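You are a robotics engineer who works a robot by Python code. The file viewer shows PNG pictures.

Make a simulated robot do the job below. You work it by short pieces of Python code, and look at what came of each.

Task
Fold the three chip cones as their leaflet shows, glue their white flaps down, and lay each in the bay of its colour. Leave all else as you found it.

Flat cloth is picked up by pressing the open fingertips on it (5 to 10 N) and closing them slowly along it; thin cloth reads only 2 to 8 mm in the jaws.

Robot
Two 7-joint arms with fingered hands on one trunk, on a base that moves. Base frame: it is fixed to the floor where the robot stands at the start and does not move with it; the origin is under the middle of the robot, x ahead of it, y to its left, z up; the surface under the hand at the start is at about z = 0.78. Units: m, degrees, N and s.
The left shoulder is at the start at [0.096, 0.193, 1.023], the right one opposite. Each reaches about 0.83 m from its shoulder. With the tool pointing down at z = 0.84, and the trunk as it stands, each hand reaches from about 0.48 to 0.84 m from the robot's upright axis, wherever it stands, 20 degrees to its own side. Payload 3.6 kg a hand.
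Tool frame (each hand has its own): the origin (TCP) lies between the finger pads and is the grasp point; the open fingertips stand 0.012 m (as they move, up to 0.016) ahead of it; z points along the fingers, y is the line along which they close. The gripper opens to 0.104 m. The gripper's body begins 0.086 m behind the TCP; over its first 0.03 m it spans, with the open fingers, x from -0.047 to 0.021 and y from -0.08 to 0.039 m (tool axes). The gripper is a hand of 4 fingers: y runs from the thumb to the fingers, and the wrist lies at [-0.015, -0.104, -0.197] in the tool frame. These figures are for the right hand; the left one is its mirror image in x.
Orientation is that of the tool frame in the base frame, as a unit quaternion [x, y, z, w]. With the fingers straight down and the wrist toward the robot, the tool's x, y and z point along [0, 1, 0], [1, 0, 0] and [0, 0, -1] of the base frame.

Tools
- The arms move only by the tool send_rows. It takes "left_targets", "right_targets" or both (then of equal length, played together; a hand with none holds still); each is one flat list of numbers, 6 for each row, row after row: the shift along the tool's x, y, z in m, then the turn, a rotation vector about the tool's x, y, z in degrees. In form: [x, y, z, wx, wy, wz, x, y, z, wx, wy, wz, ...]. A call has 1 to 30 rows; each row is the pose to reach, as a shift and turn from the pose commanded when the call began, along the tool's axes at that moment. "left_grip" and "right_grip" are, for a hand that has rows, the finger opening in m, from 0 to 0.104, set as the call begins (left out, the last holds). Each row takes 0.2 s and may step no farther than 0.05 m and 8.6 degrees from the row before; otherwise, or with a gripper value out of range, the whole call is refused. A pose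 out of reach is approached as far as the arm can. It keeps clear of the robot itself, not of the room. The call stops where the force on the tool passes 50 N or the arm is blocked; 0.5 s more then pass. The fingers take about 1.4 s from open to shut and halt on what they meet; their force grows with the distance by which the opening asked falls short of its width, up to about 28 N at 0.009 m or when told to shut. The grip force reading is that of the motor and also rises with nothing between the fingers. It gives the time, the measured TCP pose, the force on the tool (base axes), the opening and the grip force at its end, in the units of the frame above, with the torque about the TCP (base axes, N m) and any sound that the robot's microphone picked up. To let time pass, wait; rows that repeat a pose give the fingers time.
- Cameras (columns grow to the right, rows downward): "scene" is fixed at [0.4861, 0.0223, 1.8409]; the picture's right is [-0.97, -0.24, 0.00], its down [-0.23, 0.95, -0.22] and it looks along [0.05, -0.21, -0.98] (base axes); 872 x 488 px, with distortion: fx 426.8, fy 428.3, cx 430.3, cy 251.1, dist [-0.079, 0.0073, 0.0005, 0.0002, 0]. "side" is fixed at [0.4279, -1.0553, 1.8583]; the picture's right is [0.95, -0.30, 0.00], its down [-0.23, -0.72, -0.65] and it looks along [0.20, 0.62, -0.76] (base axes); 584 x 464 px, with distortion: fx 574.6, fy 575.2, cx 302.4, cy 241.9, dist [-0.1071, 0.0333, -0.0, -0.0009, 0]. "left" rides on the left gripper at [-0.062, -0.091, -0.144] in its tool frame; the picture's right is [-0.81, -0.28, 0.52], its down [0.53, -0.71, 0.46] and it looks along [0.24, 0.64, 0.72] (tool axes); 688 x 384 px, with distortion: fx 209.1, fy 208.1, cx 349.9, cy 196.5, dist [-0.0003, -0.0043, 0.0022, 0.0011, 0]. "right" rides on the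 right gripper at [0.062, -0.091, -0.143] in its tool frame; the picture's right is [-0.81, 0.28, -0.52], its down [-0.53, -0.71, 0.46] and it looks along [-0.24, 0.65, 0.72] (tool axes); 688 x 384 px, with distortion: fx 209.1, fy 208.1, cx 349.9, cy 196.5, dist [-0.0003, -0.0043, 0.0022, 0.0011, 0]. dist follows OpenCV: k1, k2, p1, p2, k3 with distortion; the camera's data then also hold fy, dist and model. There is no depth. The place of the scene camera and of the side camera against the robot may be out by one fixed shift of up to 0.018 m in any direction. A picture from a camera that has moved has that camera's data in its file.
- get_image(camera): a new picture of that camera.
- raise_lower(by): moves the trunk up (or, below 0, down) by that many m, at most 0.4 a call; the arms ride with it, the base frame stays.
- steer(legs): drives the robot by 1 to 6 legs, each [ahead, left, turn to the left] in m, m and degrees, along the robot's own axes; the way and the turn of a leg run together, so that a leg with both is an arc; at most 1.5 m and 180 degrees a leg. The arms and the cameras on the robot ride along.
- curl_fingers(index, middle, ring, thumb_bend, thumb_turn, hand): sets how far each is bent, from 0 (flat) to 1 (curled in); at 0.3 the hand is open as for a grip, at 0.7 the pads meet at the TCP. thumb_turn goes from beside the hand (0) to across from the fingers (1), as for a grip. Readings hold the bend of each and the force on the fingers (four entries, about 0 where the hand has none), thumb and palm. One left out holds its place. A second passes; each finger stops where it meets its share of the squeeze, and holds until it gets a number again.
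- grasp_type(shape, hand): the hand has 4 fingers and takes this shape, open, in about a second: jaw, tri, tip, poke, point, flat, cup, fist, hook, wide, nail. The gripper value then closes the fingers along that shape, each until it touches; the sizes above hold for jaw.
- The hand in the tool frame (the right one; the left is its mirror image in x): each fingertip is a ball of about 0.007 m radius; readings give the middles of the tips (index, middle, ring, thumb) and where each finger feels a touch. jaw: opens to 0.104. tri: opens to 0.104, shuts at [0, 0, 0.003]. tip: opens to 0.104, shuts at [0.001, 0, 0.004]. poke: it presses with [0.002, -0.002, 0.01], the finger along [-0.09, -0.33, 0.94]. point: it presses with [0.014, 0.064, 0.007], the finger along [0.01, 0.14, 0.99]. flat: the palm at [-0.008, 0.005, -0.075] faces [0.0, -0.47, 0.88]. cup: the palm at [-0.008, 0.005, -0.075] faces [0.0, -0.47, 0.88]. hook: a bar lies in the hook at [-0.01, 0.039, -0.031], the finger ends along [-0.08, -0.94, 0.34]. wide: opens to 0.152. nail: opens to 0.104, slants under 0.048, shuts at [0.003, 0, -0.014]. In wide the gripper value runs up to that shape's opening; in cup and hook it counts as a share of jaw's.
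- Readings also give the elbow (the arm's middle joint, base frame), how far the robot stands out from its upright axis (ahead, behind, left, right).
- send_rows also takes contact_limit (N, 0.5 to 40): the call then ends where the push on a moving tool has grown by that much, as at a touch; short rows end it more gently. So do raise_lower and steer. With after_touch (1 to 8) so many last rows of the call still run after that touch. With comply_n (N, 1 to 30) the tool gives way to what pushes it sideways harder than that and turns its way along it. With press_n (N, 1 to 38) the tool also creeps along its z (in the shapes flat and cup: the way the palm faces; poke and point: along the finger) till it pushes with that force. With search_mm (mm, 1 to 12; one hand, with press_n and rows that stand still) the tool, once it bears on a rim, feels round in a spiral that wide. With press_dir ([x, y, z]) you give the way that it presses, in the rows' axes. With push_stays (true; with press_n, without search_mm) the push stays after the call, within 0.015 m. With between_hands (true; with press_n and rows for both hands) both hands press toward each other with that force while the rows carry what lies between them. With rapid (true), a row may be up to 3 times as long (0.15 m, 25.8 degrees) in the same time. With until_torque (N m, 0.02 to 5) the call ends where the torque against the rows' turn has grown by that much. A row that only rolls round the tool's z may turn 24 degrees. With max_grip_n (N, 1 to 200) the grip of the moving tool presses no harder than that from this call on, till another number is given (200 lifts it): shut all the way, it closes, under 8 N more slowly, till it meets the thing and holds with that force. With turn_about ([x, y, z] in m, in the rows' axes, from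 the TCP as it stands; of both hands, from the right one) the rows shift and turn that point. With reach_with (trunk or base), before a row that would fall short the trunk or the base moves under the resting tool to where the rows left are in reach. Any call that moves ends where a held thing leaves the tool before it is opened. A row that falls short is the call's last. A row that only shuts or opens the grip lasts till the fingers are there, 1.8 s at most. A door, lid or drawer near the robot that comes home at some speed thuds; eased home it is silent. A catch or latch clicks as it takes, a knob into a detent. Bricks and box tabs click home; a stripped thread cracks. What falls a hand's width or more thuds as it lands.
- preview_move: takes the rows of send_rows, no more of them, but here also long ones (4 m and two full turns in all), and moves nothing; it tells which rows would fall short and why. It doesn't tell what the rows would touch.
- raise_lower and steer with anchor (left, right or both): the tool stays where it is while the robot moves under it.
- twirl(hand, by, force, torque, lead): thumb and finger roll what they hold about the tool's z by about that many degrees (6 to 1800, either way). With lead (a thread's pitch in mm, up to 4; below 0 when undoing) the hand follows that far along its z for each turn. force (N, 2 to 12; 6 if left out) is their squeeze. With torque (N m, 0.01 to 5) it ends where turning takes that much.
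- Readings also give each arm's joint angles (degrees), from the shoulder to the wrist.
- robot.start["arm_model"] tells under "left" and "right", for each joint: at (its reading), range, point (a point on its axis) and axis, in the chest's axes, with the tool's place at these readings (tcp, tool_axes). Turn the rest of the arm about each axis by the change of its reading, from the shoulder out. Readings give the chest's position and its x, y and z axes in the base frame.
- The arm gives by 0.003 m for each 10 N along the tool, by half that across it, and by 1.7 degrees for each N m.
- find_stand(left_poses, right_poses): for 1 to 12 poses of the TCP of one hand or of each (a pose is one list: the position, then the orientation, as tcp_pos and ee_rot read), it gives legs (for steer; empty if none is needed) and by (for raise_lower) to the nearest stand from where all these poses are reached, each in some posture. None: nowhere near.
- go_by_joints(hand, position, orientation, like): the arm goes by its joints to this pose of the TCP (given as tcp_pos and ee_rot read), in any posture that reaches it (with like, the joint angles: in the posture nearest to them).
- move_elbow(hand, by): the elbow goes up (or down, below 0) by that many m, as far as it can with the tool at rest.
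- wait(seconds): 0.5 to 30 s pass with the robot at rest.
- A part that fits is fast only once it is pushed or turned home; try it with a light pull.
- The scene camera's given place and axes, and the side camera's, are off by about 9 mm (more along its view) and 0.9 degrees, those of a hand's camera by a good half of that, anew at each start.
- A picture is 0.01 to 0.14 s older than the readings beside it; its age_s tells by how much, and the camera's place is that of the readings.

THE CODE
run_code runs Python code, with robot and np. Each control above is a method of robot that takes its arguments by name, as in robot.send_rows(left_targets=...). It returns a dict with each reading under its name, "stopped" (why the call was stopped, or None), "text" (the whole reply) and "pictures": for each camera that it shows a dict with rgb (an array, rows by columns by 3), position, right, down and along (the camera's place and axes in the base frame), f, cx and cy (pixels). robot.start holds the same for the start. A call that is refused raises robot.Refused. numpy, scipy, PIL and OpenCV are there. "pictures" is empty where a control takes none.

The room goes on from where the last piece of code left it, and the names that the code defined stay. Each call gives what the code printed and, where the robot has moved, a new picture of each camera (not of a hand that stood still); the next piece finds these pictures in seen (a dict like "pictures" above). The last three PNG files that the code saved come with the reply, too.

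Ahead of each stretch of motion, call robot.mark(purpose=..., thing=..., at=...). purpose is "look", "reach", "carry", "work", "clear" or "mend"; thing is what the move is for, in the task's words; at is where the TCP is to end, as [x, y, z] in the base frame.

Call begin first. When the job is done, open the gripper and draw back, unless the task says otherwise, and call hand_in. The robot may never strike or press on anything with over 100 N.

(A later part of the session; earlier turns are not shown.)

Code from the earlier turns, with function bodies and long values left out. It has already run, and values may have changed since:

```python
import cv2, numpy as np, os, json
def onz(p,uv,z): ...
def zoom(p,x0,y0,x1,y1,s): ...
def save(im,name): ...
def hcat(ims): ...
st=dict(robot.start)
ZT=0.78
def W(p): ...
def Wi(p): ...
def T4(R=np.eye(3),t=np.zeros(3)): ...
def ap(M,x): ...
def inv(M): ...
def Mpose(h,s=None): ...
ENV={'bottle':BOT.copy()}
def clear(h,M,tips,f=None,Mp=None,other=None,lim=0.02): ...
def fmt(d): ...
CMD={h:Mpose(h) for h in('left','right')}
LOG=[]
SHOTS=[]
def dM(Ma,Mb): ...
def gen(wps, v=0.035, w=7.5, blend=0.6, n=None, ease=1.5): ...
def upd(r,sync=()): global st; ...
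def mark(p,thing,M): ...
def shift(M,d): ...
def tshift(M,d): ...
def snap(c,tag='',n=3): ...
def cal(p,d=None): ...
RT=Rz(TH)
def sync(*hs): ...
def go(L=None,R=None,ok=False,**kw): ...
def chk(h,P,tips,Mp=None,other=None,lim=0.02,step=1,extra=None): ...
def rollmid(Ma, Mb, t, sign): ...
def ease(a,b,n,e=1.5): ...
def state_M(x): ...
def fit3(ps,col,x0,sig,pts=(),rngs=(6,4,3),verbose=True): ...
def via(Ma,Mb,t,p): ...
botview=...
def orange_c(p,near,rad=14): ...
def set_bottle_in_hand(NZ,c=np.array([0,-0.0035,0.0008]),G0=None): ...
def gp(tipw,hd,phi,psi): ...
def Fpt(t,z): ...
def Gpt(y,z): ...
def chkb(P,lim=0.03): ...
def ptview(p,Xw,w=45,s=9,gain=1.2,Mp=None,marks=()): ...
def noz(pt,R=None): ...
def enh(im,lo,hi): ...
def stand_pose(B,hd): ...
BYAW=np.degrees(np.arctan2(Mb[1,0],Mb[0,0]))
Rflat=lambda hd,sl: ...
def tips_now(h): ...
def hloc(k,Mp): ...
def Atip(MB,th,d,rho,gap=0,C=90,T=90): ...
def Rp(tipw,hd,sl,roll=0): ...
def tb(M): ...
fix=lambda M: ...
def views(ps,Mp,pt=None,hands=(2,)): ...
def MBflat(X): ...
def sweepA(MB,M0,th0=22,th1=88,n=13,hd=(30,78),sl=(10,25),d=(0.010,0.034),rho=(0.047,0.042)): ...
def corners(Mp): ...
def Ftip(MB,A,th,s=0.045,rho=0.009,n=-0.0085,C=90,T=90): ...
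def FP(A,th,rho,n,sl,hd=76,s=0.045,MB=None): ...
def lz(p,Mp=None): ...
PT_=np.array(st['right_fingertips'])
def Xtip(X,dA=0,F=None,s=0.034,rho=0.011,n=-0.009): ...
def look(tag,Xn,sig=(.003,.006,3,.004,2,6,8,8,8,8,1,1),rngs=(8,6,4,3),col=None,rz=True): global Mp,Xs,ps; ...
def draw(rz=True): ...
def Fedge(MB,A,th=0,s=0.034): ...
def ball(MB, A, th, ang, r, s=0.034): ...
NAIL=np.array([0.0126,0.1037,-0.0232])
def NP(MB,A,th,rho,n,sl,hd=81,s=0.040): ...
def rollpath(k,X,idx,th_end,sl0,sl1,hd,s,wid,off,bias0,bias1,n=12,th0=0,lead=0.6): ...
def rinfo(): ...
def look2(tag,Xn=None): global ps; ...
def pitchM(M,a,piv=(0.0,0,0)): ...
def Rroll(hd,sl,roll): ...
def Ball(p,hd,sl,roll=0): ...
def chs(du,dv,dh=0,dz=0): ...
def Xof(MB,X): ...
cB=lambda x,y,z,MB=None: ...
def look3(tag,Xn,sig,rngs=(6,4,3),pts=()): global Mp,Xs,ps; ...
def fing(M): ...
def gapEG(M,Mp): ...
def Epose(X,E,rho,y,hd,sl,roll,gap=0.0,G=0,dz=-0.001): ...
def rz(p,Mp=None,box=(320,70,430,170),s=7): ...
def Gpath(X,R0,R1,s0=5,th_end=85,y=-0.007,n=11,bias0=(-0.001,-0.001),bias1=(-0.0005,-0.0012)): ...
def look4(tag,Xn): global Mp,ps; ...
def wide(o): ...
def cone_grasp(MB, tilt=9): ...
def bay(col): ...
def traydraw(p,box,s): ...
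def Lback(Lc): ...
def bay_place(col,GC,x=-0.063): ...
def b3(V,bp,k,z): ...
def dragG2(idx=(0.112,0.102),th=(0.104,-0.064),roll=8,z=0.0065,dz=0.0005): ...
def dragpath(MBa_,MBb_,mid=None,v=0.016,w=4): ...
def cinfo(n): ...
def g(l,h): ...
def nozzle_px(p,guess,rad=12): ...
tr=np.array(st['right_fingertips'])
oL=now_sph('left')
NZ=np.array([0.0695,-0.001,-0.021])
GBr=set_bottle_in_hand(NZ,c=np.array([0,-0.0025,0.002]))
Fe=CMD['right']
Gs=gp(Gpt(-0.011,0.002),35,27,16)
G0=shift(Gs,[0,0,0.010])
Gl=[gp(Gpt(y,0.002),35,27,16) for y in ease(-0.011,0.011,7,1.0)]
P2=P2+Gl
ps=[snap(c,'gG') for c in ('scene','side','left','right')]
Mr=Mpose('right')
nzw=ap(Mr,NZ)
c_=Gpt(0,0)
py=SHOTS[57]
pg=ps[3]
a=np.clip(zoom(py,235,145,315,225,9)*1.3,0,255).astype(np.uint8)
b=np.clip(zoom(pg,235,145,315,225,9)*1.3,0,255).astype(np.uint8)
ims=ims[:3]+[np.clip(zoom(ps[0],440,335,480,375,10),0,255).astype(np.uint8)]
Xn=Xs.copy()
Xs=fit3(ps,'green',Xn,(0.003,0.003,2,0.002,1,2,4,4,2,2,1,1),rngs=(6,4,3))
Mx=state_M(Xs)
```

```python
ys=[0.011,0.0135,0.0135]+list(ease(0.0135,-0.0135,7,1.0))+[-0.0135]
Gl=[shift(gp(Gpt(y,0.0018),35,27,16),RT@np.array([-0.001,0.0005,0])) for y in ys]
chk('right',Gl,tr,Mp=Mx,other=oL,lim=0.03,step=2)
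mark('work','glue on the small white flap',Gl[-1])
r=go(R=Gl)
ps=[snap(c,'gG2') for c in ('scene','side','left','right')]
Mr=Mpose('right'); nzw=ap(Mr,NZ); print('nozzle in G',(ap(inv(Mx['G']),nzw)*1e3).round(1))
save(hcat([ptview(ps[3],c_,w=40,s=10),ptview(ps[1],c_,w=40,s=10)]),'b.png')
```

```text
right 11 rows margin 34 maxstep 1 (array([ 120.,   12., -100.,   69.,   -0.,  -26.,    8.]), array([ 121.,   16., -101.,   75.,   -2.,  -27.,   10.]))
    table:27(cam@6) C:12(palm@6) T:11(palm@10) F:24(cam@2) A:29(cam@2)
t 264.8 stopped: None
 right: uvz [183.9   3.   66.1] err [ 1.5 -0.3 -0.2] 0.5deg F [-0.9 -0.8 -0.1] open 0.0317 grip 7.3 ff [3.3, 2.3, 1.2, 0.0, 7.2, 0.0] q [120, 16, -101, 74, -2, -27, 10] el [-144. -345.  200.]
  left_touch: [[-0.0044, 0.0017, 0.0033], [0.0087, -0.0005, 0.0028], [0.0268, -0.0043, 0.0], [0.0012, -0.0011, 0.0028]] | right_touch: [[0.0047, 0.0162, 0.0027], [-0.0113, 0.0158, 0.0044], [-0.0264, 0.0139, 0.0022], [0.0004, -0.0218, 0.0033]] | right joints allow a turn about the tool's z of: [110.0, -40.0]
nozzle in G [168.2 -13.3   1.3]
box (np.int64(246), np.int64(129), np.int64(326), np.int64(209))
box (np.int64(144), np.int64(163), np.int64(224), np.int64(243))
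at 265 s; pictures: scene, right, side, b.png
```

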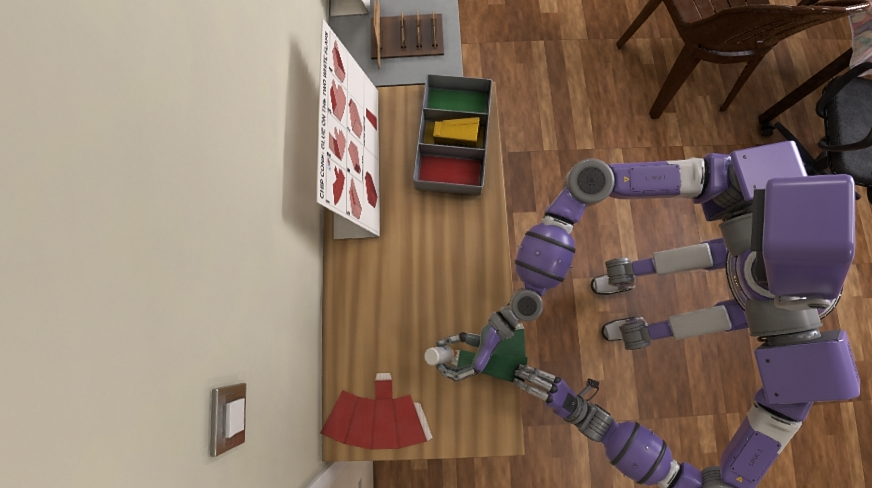

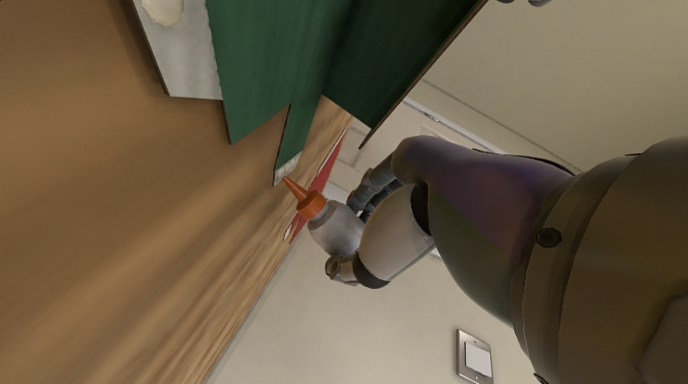

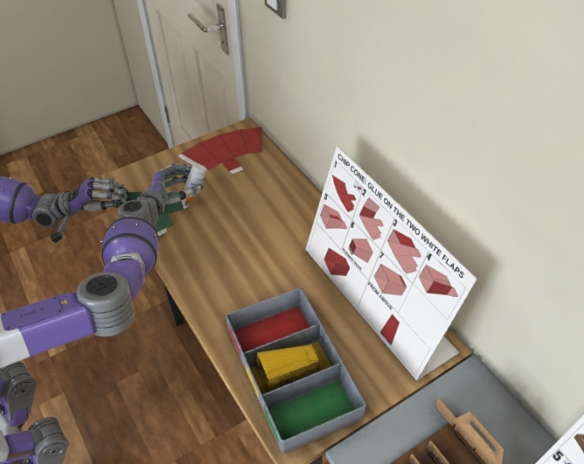

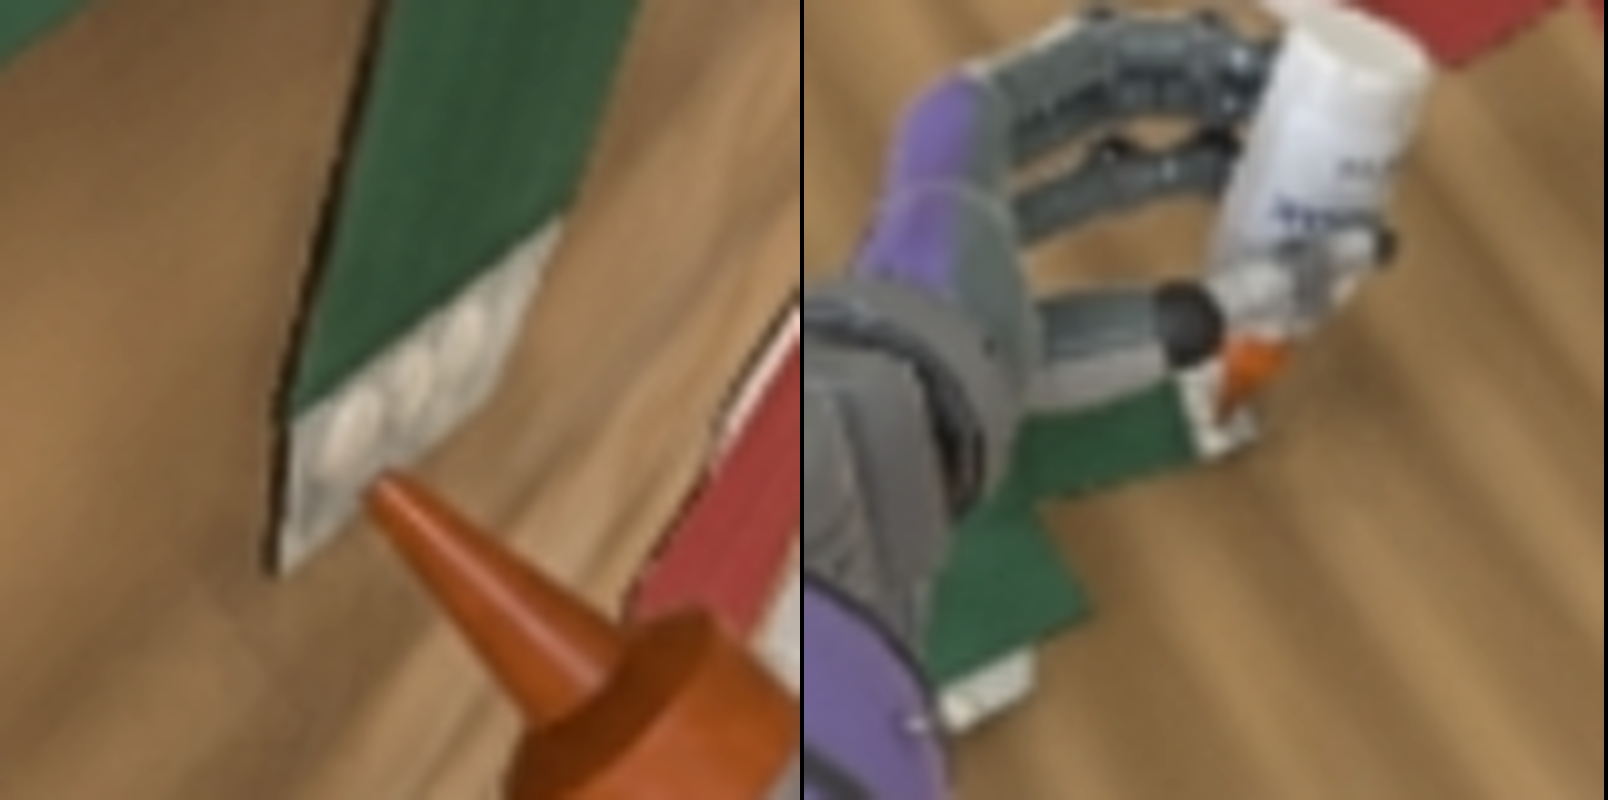

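```python
pr=snap('right','gG2b',n=8); psd=snap('side','gG2b',n=8); psc=snap('scene','gG2b',n=8)
def en(p,box,s,lo,hi):
    z=zoom(p,*box,s).astype(float); return np.clip((z-lo)/(hi-lo)*255,0,255).astype(np.uint8)
save(hcat([en(pr,(268,145,308,190),15,90,210),en(psd,(172,192,197,220),24,120,245),en(psc,(445,343,470,371),24,100,245)]),'a.png')
```

```text
at 265 s; pictures: a.png
```

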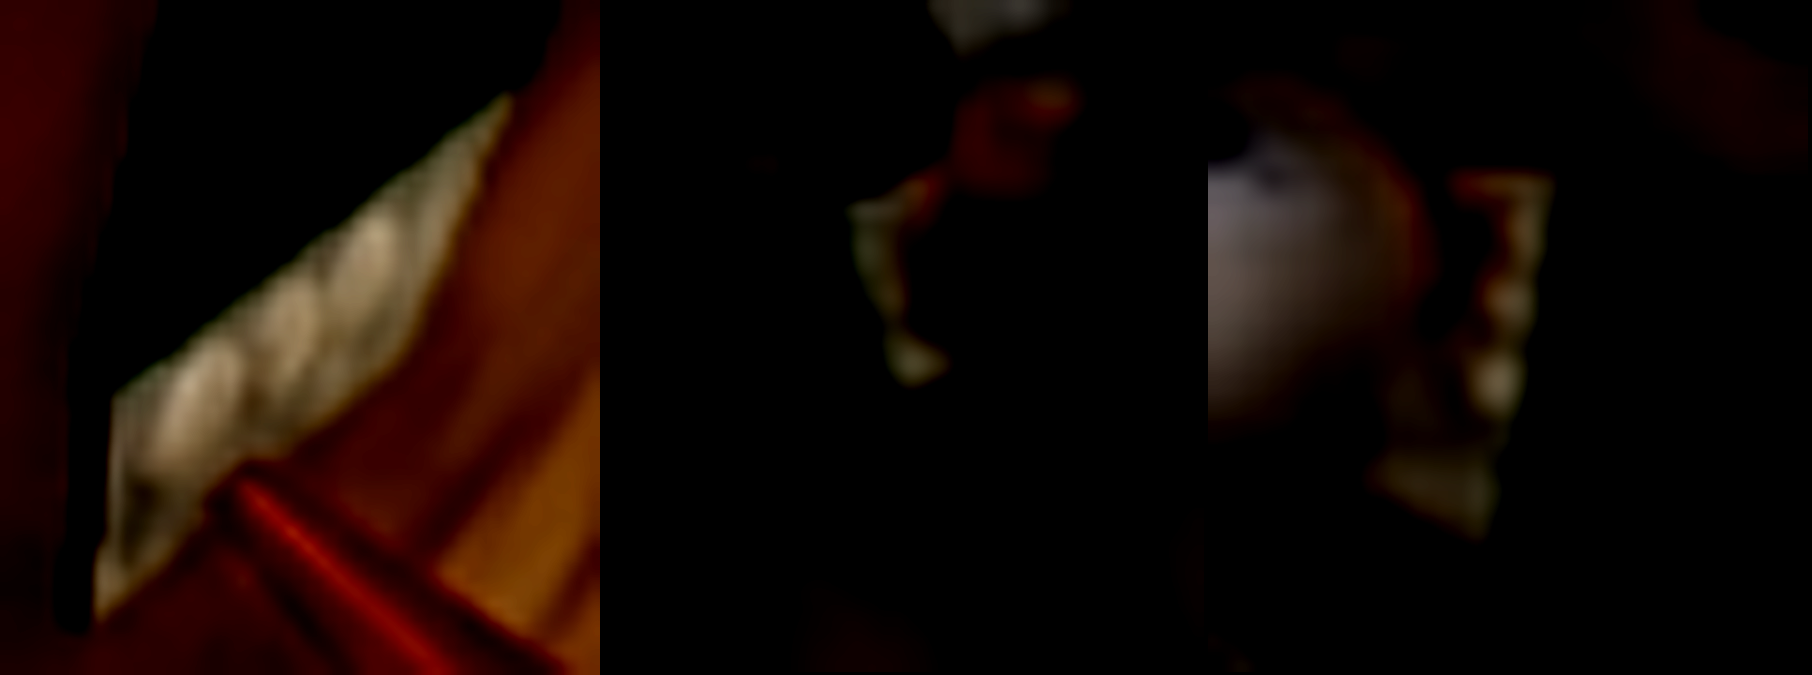

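```python
Xs=fit3([psc,psd,ps[2],pr],'green',Xs,(0.003,0.003,2,0.002,1,2,4,4,2,2,1,1),rngs=(5,4,3))
Mx=state_M(Xs); print('nozzle in G',(ap(inv(Mx['G']),nzw)*1e3).round(1), (Wi(nzw)*1e3).round(1))
ys=list(ease(-0.0135,0.0135,6,1.0))+[0.0135]*2
Gl=[shift(gp(Gpt(y,0.0026),35,27,16),RT@np.array([-0.002,0.001,0])) for y in ys]
print((Wi(ap(Gl[-1],NZ))*1e3).round(1))
mark('work','glue on the small white flap',Gl[-1])
r=go(R=Gl)
pr=snap('right','gG3',n=6); psc=snap('scene','gG3',n=6)
Mr=Mpose('right'); nzw=ap(Mr,NZ); print('nozzle in G',(ap(inv(Mx['G']),nzw)*1e3).round(1))
save(hcat([ptview(pr,c_,w=35,s=10),ptview(psc,c_,w=25,s=14)]),'b.png')
```

```text
fit n 312 u,v,z mm [-12.   48.3   1. ] hd,pitch,roll [-13.5   0.4   1. ] {'C': 87.8, 'T': 87.8, 'A': 3.0, 'F': 0.4, 'E': -0.3, 'G': 0.2}
nozzle in G [168.2 -12.5   3.4] [148.7  -3.2   2.9]
[151.9  22.2   2.5]
t 266.4 stopped: None
 right: uvz [186.9  28.9  65.3] err [-0.6 -0.2 -0.2] 0.5deg F [-0.5 -0.4  0. ] open 0.0317 grip 7.4 ff [3.3, 2.3, 1.2, 0.0, 7.1, 0.0] q [120, 11, -100, 68, -1, -26, 10] el [-143. -316.  198.]
  left_mean force: [0.24, -0.16, 2.0] | left_touch: [[-0.0048, 0.0014, 0.0026], [0.0095, -0.0007, 0.0038], [0.0266, -0.0037, -0.0008], [0.0008, -0.001, 0.0035]] | right_mean force: [0.0, 0.07, -0.97] | right_touch: [[0.0043, 0.0161, 0.003], [-0.0108, 0.0162, 0.0037], [-0.0269, 0.0145, 0.0019], [-0.0002, -0.021, 0.0033]] | right joints allow a turn about the tool's z of: [90.0, -30.0]
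nozzle in G [165.1  13.2   2.2]
box (np.int64(229), np.int64(154), np.int64(299), np.int64(224))
box (np.int64(430), np.int64(330), np.int64(480), np.int64(380))
at 266 s; pictures: scene, right, side, b.png
```

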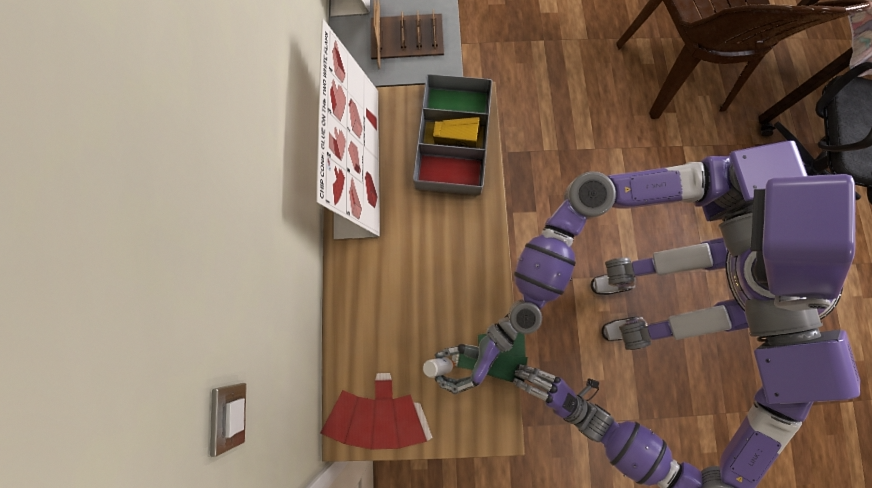

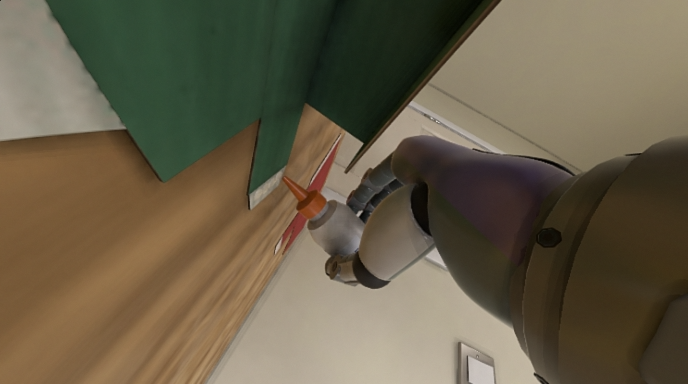

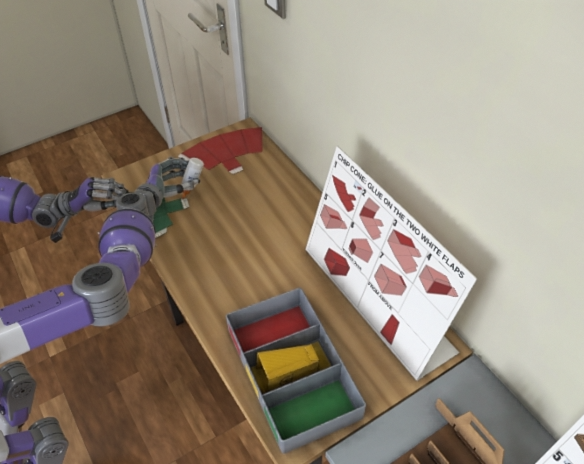

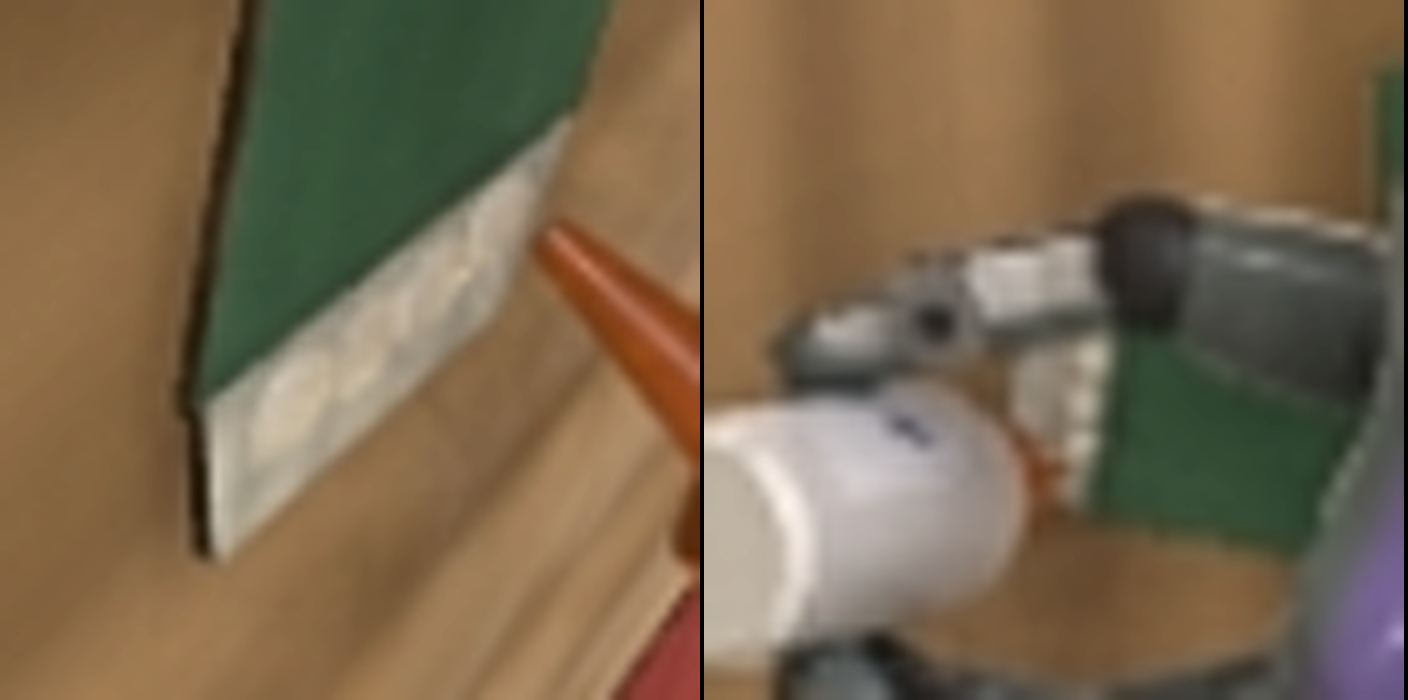

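```python
B2=W([0.245,-0.165,0])
Rc=CMD['right']
S0=stand_pose(B2,55); S1_=shift(S0,[0,0,0.006])
U1=shift(Rc,RT@np.array([0.012,-0.008,0.022]))
for sign in (1,-1):
    Ra,Rb=rollmid(U1,S1_,0.25,sign),rollmid(U1,S1_,0.65,sign)
    PU=gen([Rc,U1,T4(Ra,W([0.215,-0.03,0.11])),T4(Rb,W([0.238,-0.115,0.098])),shift(S0,[0,0,0.022]),S1_],v=0.03,w=8.3)
    print(sign,len(PU))
    chk('right',PU,tr,Mp=Mx,other=oL,lim=0.03); chkb(PU)
    print([(Wi(ap(m,NZ))*1e3).round(0).tolist() for m in PU[::2]])
    if sign==1: PU1=PU
print(tb(S0))
```

```text
1 24
right 24 rows margin 34 maxstep 6 (array([ 122.,   11., -103.,   68.,    0.,  -25.,   11.]), array([ 81.,  16., -25.,  69.,  15., -31.,  92.]))
    C:23(palm@0) T:23(palm@0) table:18(ring7@23)
    bottle table:-3(b@23)
[[157.0, 21.0, 11.0], [164.0, 15.0, 34.0], [163.0, 11.0, 51.0], [165.0, 5.0, 69.0], [169.0, -5.0, 85.0], [177.0, -18.0, 101.0], [186.0, -36.0, 117.0], [198.0, -57.0, 130.0], [210.0, -82.0, 140.0], [222.0, -108.0, 145.0], [234.0, -137.0, 145.0], [245.0, -165.0, 134.0]]
-1 26
right 26 rows margin 19 maxstep 12 (array([ 121.,   11., -100.,   68.,    2.,  -25.,    7.]), array([ 130.,   28., -127.,   69.,  -14.,  -30., -151.]))
    C:24(palm@0) T:24(palm@0) table:18(ring7@25)
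    bottle table:-3(b@25)
[[157.0, 21.0, 11.0], [176.0, -9.0, 29.0], [191.0, -45.0, 41.0], [206.0, -78.0, 55.0], [221.0, -107.0, 70.0], [234.0, -132.0, 85.0], [245.0, -152.0, 102.0], [254.0, -166.0, 118.0], [258.0, -174.0, 131.0], [259.0, -176.0, 141.0], [257.0, -174.0, 146.0], [251.0, -169.0, 145.0], [245.0, -165.0, 134.0]]
[ 246.  -168.    45.5]
at 266 s; pictures: none, as the robot has not moved
```

```python
mark('carry','glue bottle',S0)
r=go(R=PU1)
pr=snap('right','bu2',n=2); psd=snap('side','bu2',n=2); psc=snap('scene','bu2',n=2)
Mb=Mpose('right')@GBr; print(tb(Mb),(RT.T@Mb[:3,2]).round(3))
save(hcat([botview(psc,Mb,s=5,w=50),botview(psd,Mb,s=5,w=50),cv2.resize(botview(pr,Mb,s=3,w=130),(500,500))]),'a.png')
```

```text
t 271.6 stopped: None
 right: uvz [ 246.  -170.3   52.4] err [ 0.  -2.4  0.9] 0.6deg F [-0.4  0.1 -0.4] open 0.0312 grip 6.9 ff [3.5, 2.6, 0.8, 0.1, 6.8, 0.0] q [80, 14, -20, 70, 15, -32, 87] el [-217. -355.   35.]
  left_touch: [[-0.0057, 0.0019, 0.0036], [0.0091, -0.0007, 0.0025], [0.027, -0.0044, 0.0012], [0.0009, -0.001, 0.003]] | right_touch: [[0.0049, 0.0152, 0.0035], [-0.0116, 0.0155, 0.0037], [-0.0276, 0.0147, 0.0015], [0.0004, -0.0206, 0.0027]] | right joints allow a turn about the tool's z of: [90.0, -70.0]
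[ 245.2 -167.     7. ] [-0.002 -0.007  1.   ]
at 272 s; pictures: scene, right, side, a.png
```

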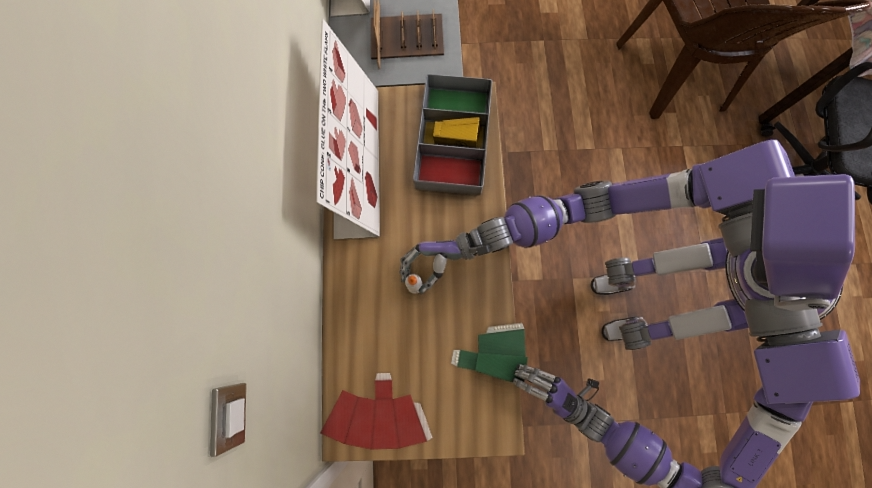

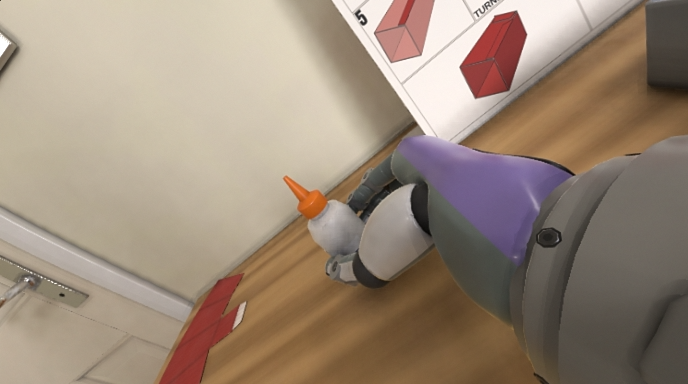

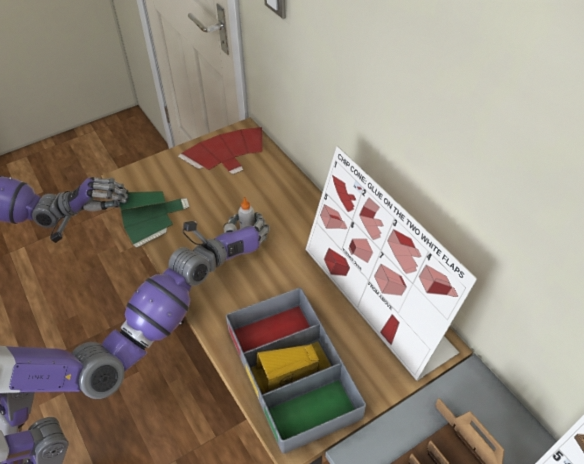

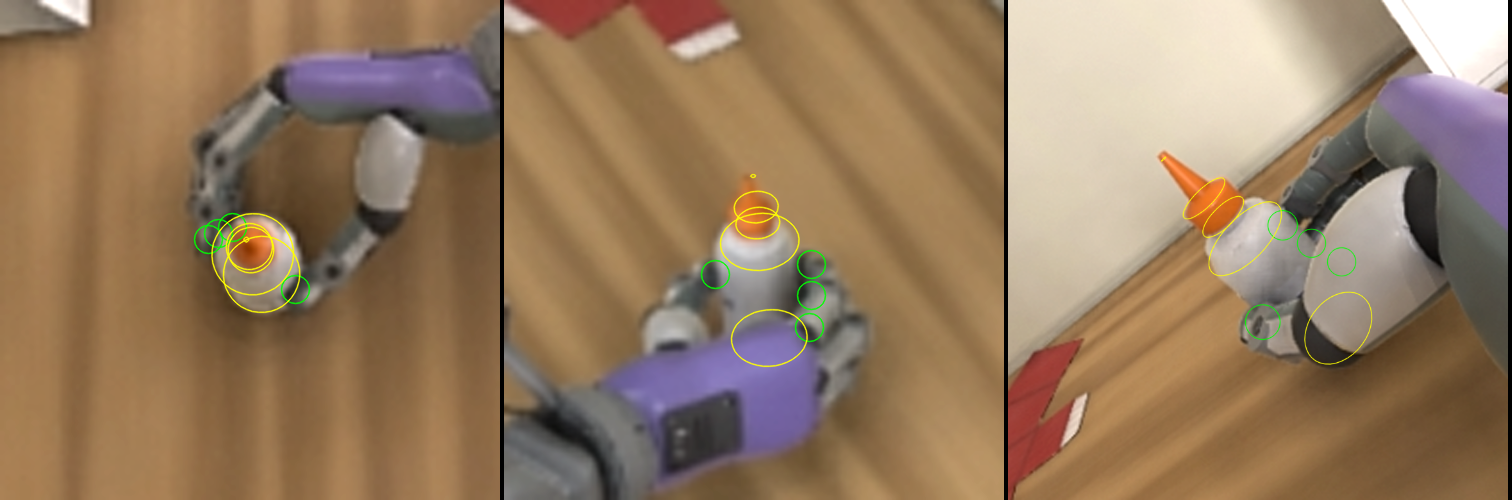

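```python
Rc=CMD['right']
r=go(R=[shift(Rc,[0,0,-0.0025*k]) for k in range(1,6)],contact_limit=2,ok=True)
sync('right'); Mr=Mpose('right'); Mb=Mr@GBr; print(tb(Mb))
Bnow=np.r_[Mb[:2,3],ZT]; BYAW+=55-60
MB=MBflat(Xs)
print(PT_.round(4),NAIL.round(4))
for th in (0,20,45,85): print(th,(Wi(Atip(MB,th,0.010,0.047))*1e3).round(1))
U0=Rp(Atip(MB,0,0.010,0.047,gap=0.003),30,10)
print(tb(U0),(Wi(ap(U0,PT_[0]))*1e3).round(1), fmt(clear('right',U0,PT_,Mp=Mx,other=oL)))
```

```text
t 272.9 stopped: stopped in row 4 (right hand): the force on the tool changed by as much as was asked; the commanded pose now lies on the row's line, as far along as the tool got
 right: uvz [ 246.7 -170.    47.2] err [ 0.7 -2.   8.2] 0.5deg F [-0.4 -0.8  0.8] open 0.0312 grip 7.2 ff [3.7, 2.6, 0.9, 0.0, 6.8, 0.0] q [80, 13, -20, 69, 15, -31, 86] el [-221. -356.   36.]
  left_touch: [[-0.0052, 0.0015, 0.0039], [0.0092, -0.0012, 0.0025], [0.0268, -0.0041, -0.0004], [0.0011, -0.0006, 0.0021]] | right_touch: [[0.0045, 0.0159, 0.0032], [-0.0102, 0.0164, 0.0039], [-0.0272, 0.0154, 0.0016], [0.0003, -0.0207, 0.0036]] | right joints allow a turn about the tool's z of: [90.0, -60.0] | stopped in row 4 (right hand): the force on the tool changed by as much as was asked; the commanded pose now lies on the row's line, as far along as the tool got
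[ 245.8 -167.1    1.7]
[[ 0.0124  0.096  -0.0248]
 [-0.0102 -0.007  -0.058 ]
 [-0.0253 -0.0102 -0.0626]
 [ 0.0406  0.0573 -0.0494]] [ 0.0126  0.1037 -0.0232]
0 [-10.7 -32.4  -7.5]
20 [-10.7 -32.5   9.1]
45 [ -9.7 -24.7  28.2]
85 [-6.1  1.7 47.1]
[-77.  -85.  -63.8] [-10.7 -32.4 -10.5] table:4(idx7) A:-2(idx5) F:4(idx5)
at 273 s; pictures: scene, right, side
```

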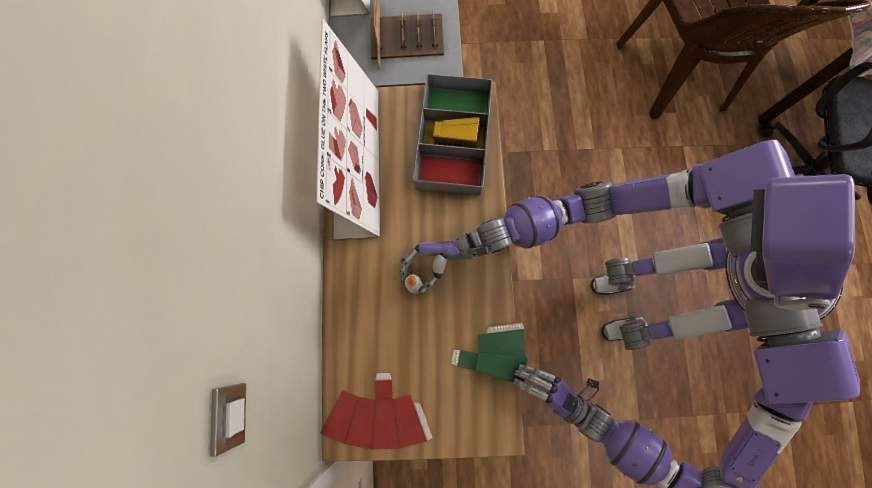

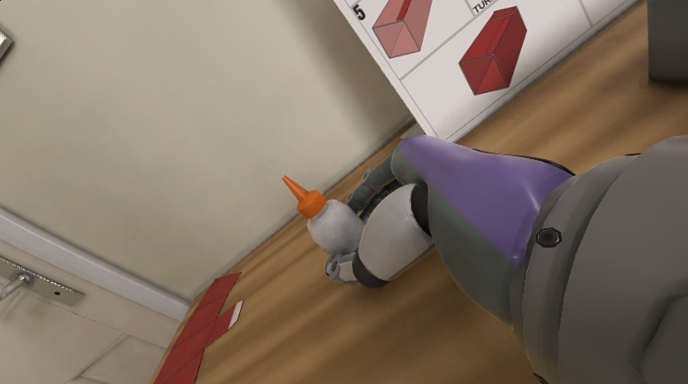

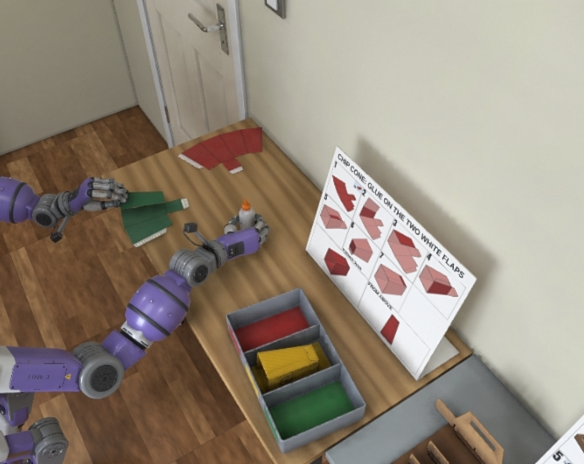

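```python
ENV['bottle']=Bnow.copy()
U0=Rp(Atip(MB,0,0.010,0.047,gap=0.003),30,0)
print(tb(U0),(Wi(ap(U0,PT_[0]))*1e3).round(1), fmt(clear('right',U0,PT_,Mp=Mx,other=oL)))
Rc=CMD['right']
K1=shift(tshift(Rc,[0,0,-0.05]),[0,0,0.002])
V1=Rp(W([0.02,-0.125,0.085]),34,8)
print(tb(K1),tb(V1),dM(K1,V1))
PV=[Rc]*2+gen([Rc,K1,via(K1,V1,0.4,[0.12,-0.225,0.075]),V1],v=0.03,w=8)
print(len(PV))
chk('right',PV,[wide(min(0.07,0.035+0.013*i)) for i in range(len(PV))],Mp=Mx,other=oL,lim=0.03)
for tp in (PT_, np.array(LOG[48]['right_fingertips'])):
    print(fmt(clear('right',V1,tp,Mp=Mx,other=oL,lim=0.05)))
V2=Rp(W([-0.045,-0.085,0.035]),31,3); V3=Rp(W([-0.043,-0.055,-0.013]),30,0)
PV2=gen([V1,V2,V3,U0],v=0.025)
print(len(PV2)); chk('right',PV2,PT_,Mp=Mx,other=oL,lim=0.03)
print([(Wi(ap(m,PT_[0]))*1e3).round(0).tolist() for m in PV2])
```

```text
[-67.9 -79.7 -77.5] [-10.7 -32.4 -10.5] table:4(idx7) A:1(idx5) F:5(idx5)
[ 219.2 -208.6   64.9] [ -40.8 -181.    28.9] (np.float64(0.2639361108245977), np.float64(87.85827926277081))
17
right 17 rows margin 11 maxstep 7 (array([ 80.,  13., -19.,  69.,  15., -31.,  85.]), array([ 74.,  52., -43., 133.,  34., -65.,  39.]))
    table:15(ring7@0) bottle:-3(th8@0)


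10
right 10 rows margin 4 maxstep 8 (array([ 76.,  53., -47., 134.,  31., -63.,  43.]), array([ 62.,  33., -59., 124.,  -9., -60.,  54.]))
    A:1(idx5@9) F:5(idx5@9) table:4(idx7@9)
[[15.0, -122.0, 81.0], [-0.0, -112.0, 69.0], [-16.0, -103.0, 58.0], [-30.0, -93.0, 46.0], [-40.0, -83.0, 32.0], [-44.0, -73.0, 16.0], [-43.0, -62.0, -2.0], [-34.0, -50.0, -11.0], [-17.0, -37.0, -11.0], [-11.0, -32.0, -10.0]]
at 273 s; pictures: none, as the robot has not moved
```

```python
U0=Rp(Atip(MB,0,0.010,0.047,gap=0.005),30,0)
V1=Rp(W([0.055,-0.115,0.095]),30,8)
PV=[Rc]*2+gen([Rc,K1,via(K1,V1,0.4,[0.135,-0.225,0.075]),V1],v=0.03,w=8)
print(len(PV),tb(V1))
chk('right',PV,[wide(min(0.07,0.035+0.013*i)) for i in range(len(PV))],Mp=Mx,other=oL,lim=0.03)
for tp in (PT_, np.array(LOG[48]['right_fingertips'])):
    print(fmt(clear('right',V1,tp,Mp=Mx,other=oL,lim=0.05)))
V2=Rp(W([-0.030,-0.092,0.04]),30,2); V3=Rp(W([-0.038,-0.058,-0.014]),30,0)
PV2=gen([V1,V2,V3,U0],v=0.022)
print(len(PV2)); chk('right',PV2,PT_,Mp=Mx,other=oL,lim=0.03)
print([(Wi(ap(m,PT_[0]))*1e3).round(0).tolist() for m in PV2])
for m in PV2: print(fmt(clear('right',m,np.array(LOG[49]['right_fingertips']),Mp=Mx,other=oL,lim=0.02)),'|',fmt(clear('right',m,PT_,Mp=Mx,other=oL,lim=0.02)))
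```

```text
16 [  -9.6 -166.6   38.9]
right 16 rows margin 17 maxstep 7 (array([ 80.,  13., -19.,  69.,  15., -31.,  85.]), array([ 80.,  46., -46., 127.,  32., -69.,  41.]))
    table:15(ring7@0) bottle:-3(th8@0)


12
right 12 rows margin 6 maxstep 6 (array([ 82.,  48., -49., 129.,  30., -67.,  45.]), array([ 59.,  32., -56., 124.,  -9., -59.,  50.]))
    A:2(idx5@11) F:6(idx5@11) table:4(idx7@11)
[[50.0, -114.0, 92.0], [34.0, -109.0, 81.0], [18.0, -105.0, 71.0], [2.0, -101.0, 61.0], [-13.0, -96.0, 50.0], [-24.0, -90.0, 38.0], [-31.0, -82.0, 24.0], [-35.0, -72.0, 9.0], [-36.0, -62.0, -6.0], [-29.0, -50.0, -13.0], [-15.0, -37.0, -13.0], [-11.0, -32.0, -12.0]]
 | 
 | 
table:14(mid7) | 
table:10(mid7) | 
 | 
 | 
 | 
A:17(idx7) F:12(idx7) | A:17(idx7) F:12(idx7)
A:12(idx7) F:11(idx7) | A:12(idx7) F:11(idx7)
A:10(idx7) F:10(idx7) | A:10(idx7) F:10(idx7)
table:9(idx7) A:4(idx6) F:7(idx5) | table:8(idx7) A:4(idx6) F:7(idx5)
table:4(idx7) A:2(idx5) F:6(idx5) | table:4(idx7) A:2(idx5) F:6(idx5)
at 273 s; pictures: none, as the robot has not moved
```

```python
mark('clear','glue bottle',V1)
r=go(R=PV,right_grip=0.07)
mark('reach','green chip cone',U0)
r=robot.grasp_type(shape='flat',hand='right'); upd(r)
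r=robot.curl_fingers(middle=1.0,ring=1.0,hand='right'); upd(r); print(st['right_bend'],tb(Mpose('right')),tb(CMD['right']))
look('gA0',Xs,sig=(0.003,0.003,2,0.002,1,2,4,4,2,2,1,1),rngs=(5,4,3),rz=False)
```

```text
t 277.5 stopped: None
 right: uvz [  -8.8 -165.9   38.6] err [ 0.7  0.8 -0.3] 0.5deg F [ 0.  -0.3 -0.6] open 0.0726 grip 0.1 ff [0.0, 0.0, 0.0, 0.0, 0.1, 0.0] q [83, 48, -50, 127, 32, -67, 44] el [-255. -516.   99.]
  left_touch: [[-0.0049, 0.002, 0.0026], [0.0113, -0.001, 0.0026], [0.0268, -0.0035, 0.0001], [0.0018, -0.0004, 0.0025]] | right joints allow a turn about the tool's z of: [60.0, -220.0]
[0.0, 0.12, 0.15, 0.73, 0.06] [  -8.4 -166.    38.8] [  -9.6 -166.6   38.9]
fit n 426 u,v,z mm [-12.5  49.6   1.2] hd,pitch,roll [-13.2   0.    0.5] {'C': 90.2, 'T': 89.3, 'A': 1.9, 'F': 0.6, 'E': -0.1, 'G': 0.2}
box (np.int64(440), np.int64(306), np.int64(560), np.int64(426))
box (np.int64(82), np.int64(147), np.int64(202), np.int64(267))
B {'M1': [-19.7, 17.4, 0.9], 'M2': [-4.5, 81.9, 1.5], 'N1': [93.9, 2.6, 0.9], 'N2': [103.2, 43.5, 1.3]}
T {'M3': [1.6, 78.8, 66.7], 'M4': [-13.6, 15.7, 65.3], 'N3': [107.0, 41.5, 43.8], 'N4': [97.6, 1.6, 42.8]}
A {'M0': [-21.6, -51.4, 2.5], 'N0': [92.4, -41.7, 2.0]}
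F {'F0': [-16.9, -65.3, 3.0], 'F1': [66.7, -58.5, 2.6]}
G {'G1': [154.6, -6.1, 0.8], 'G2': [161.7, 24.0, 1.1]}
at 280 s; pictures: scene, right, side, a.png, b.png
```

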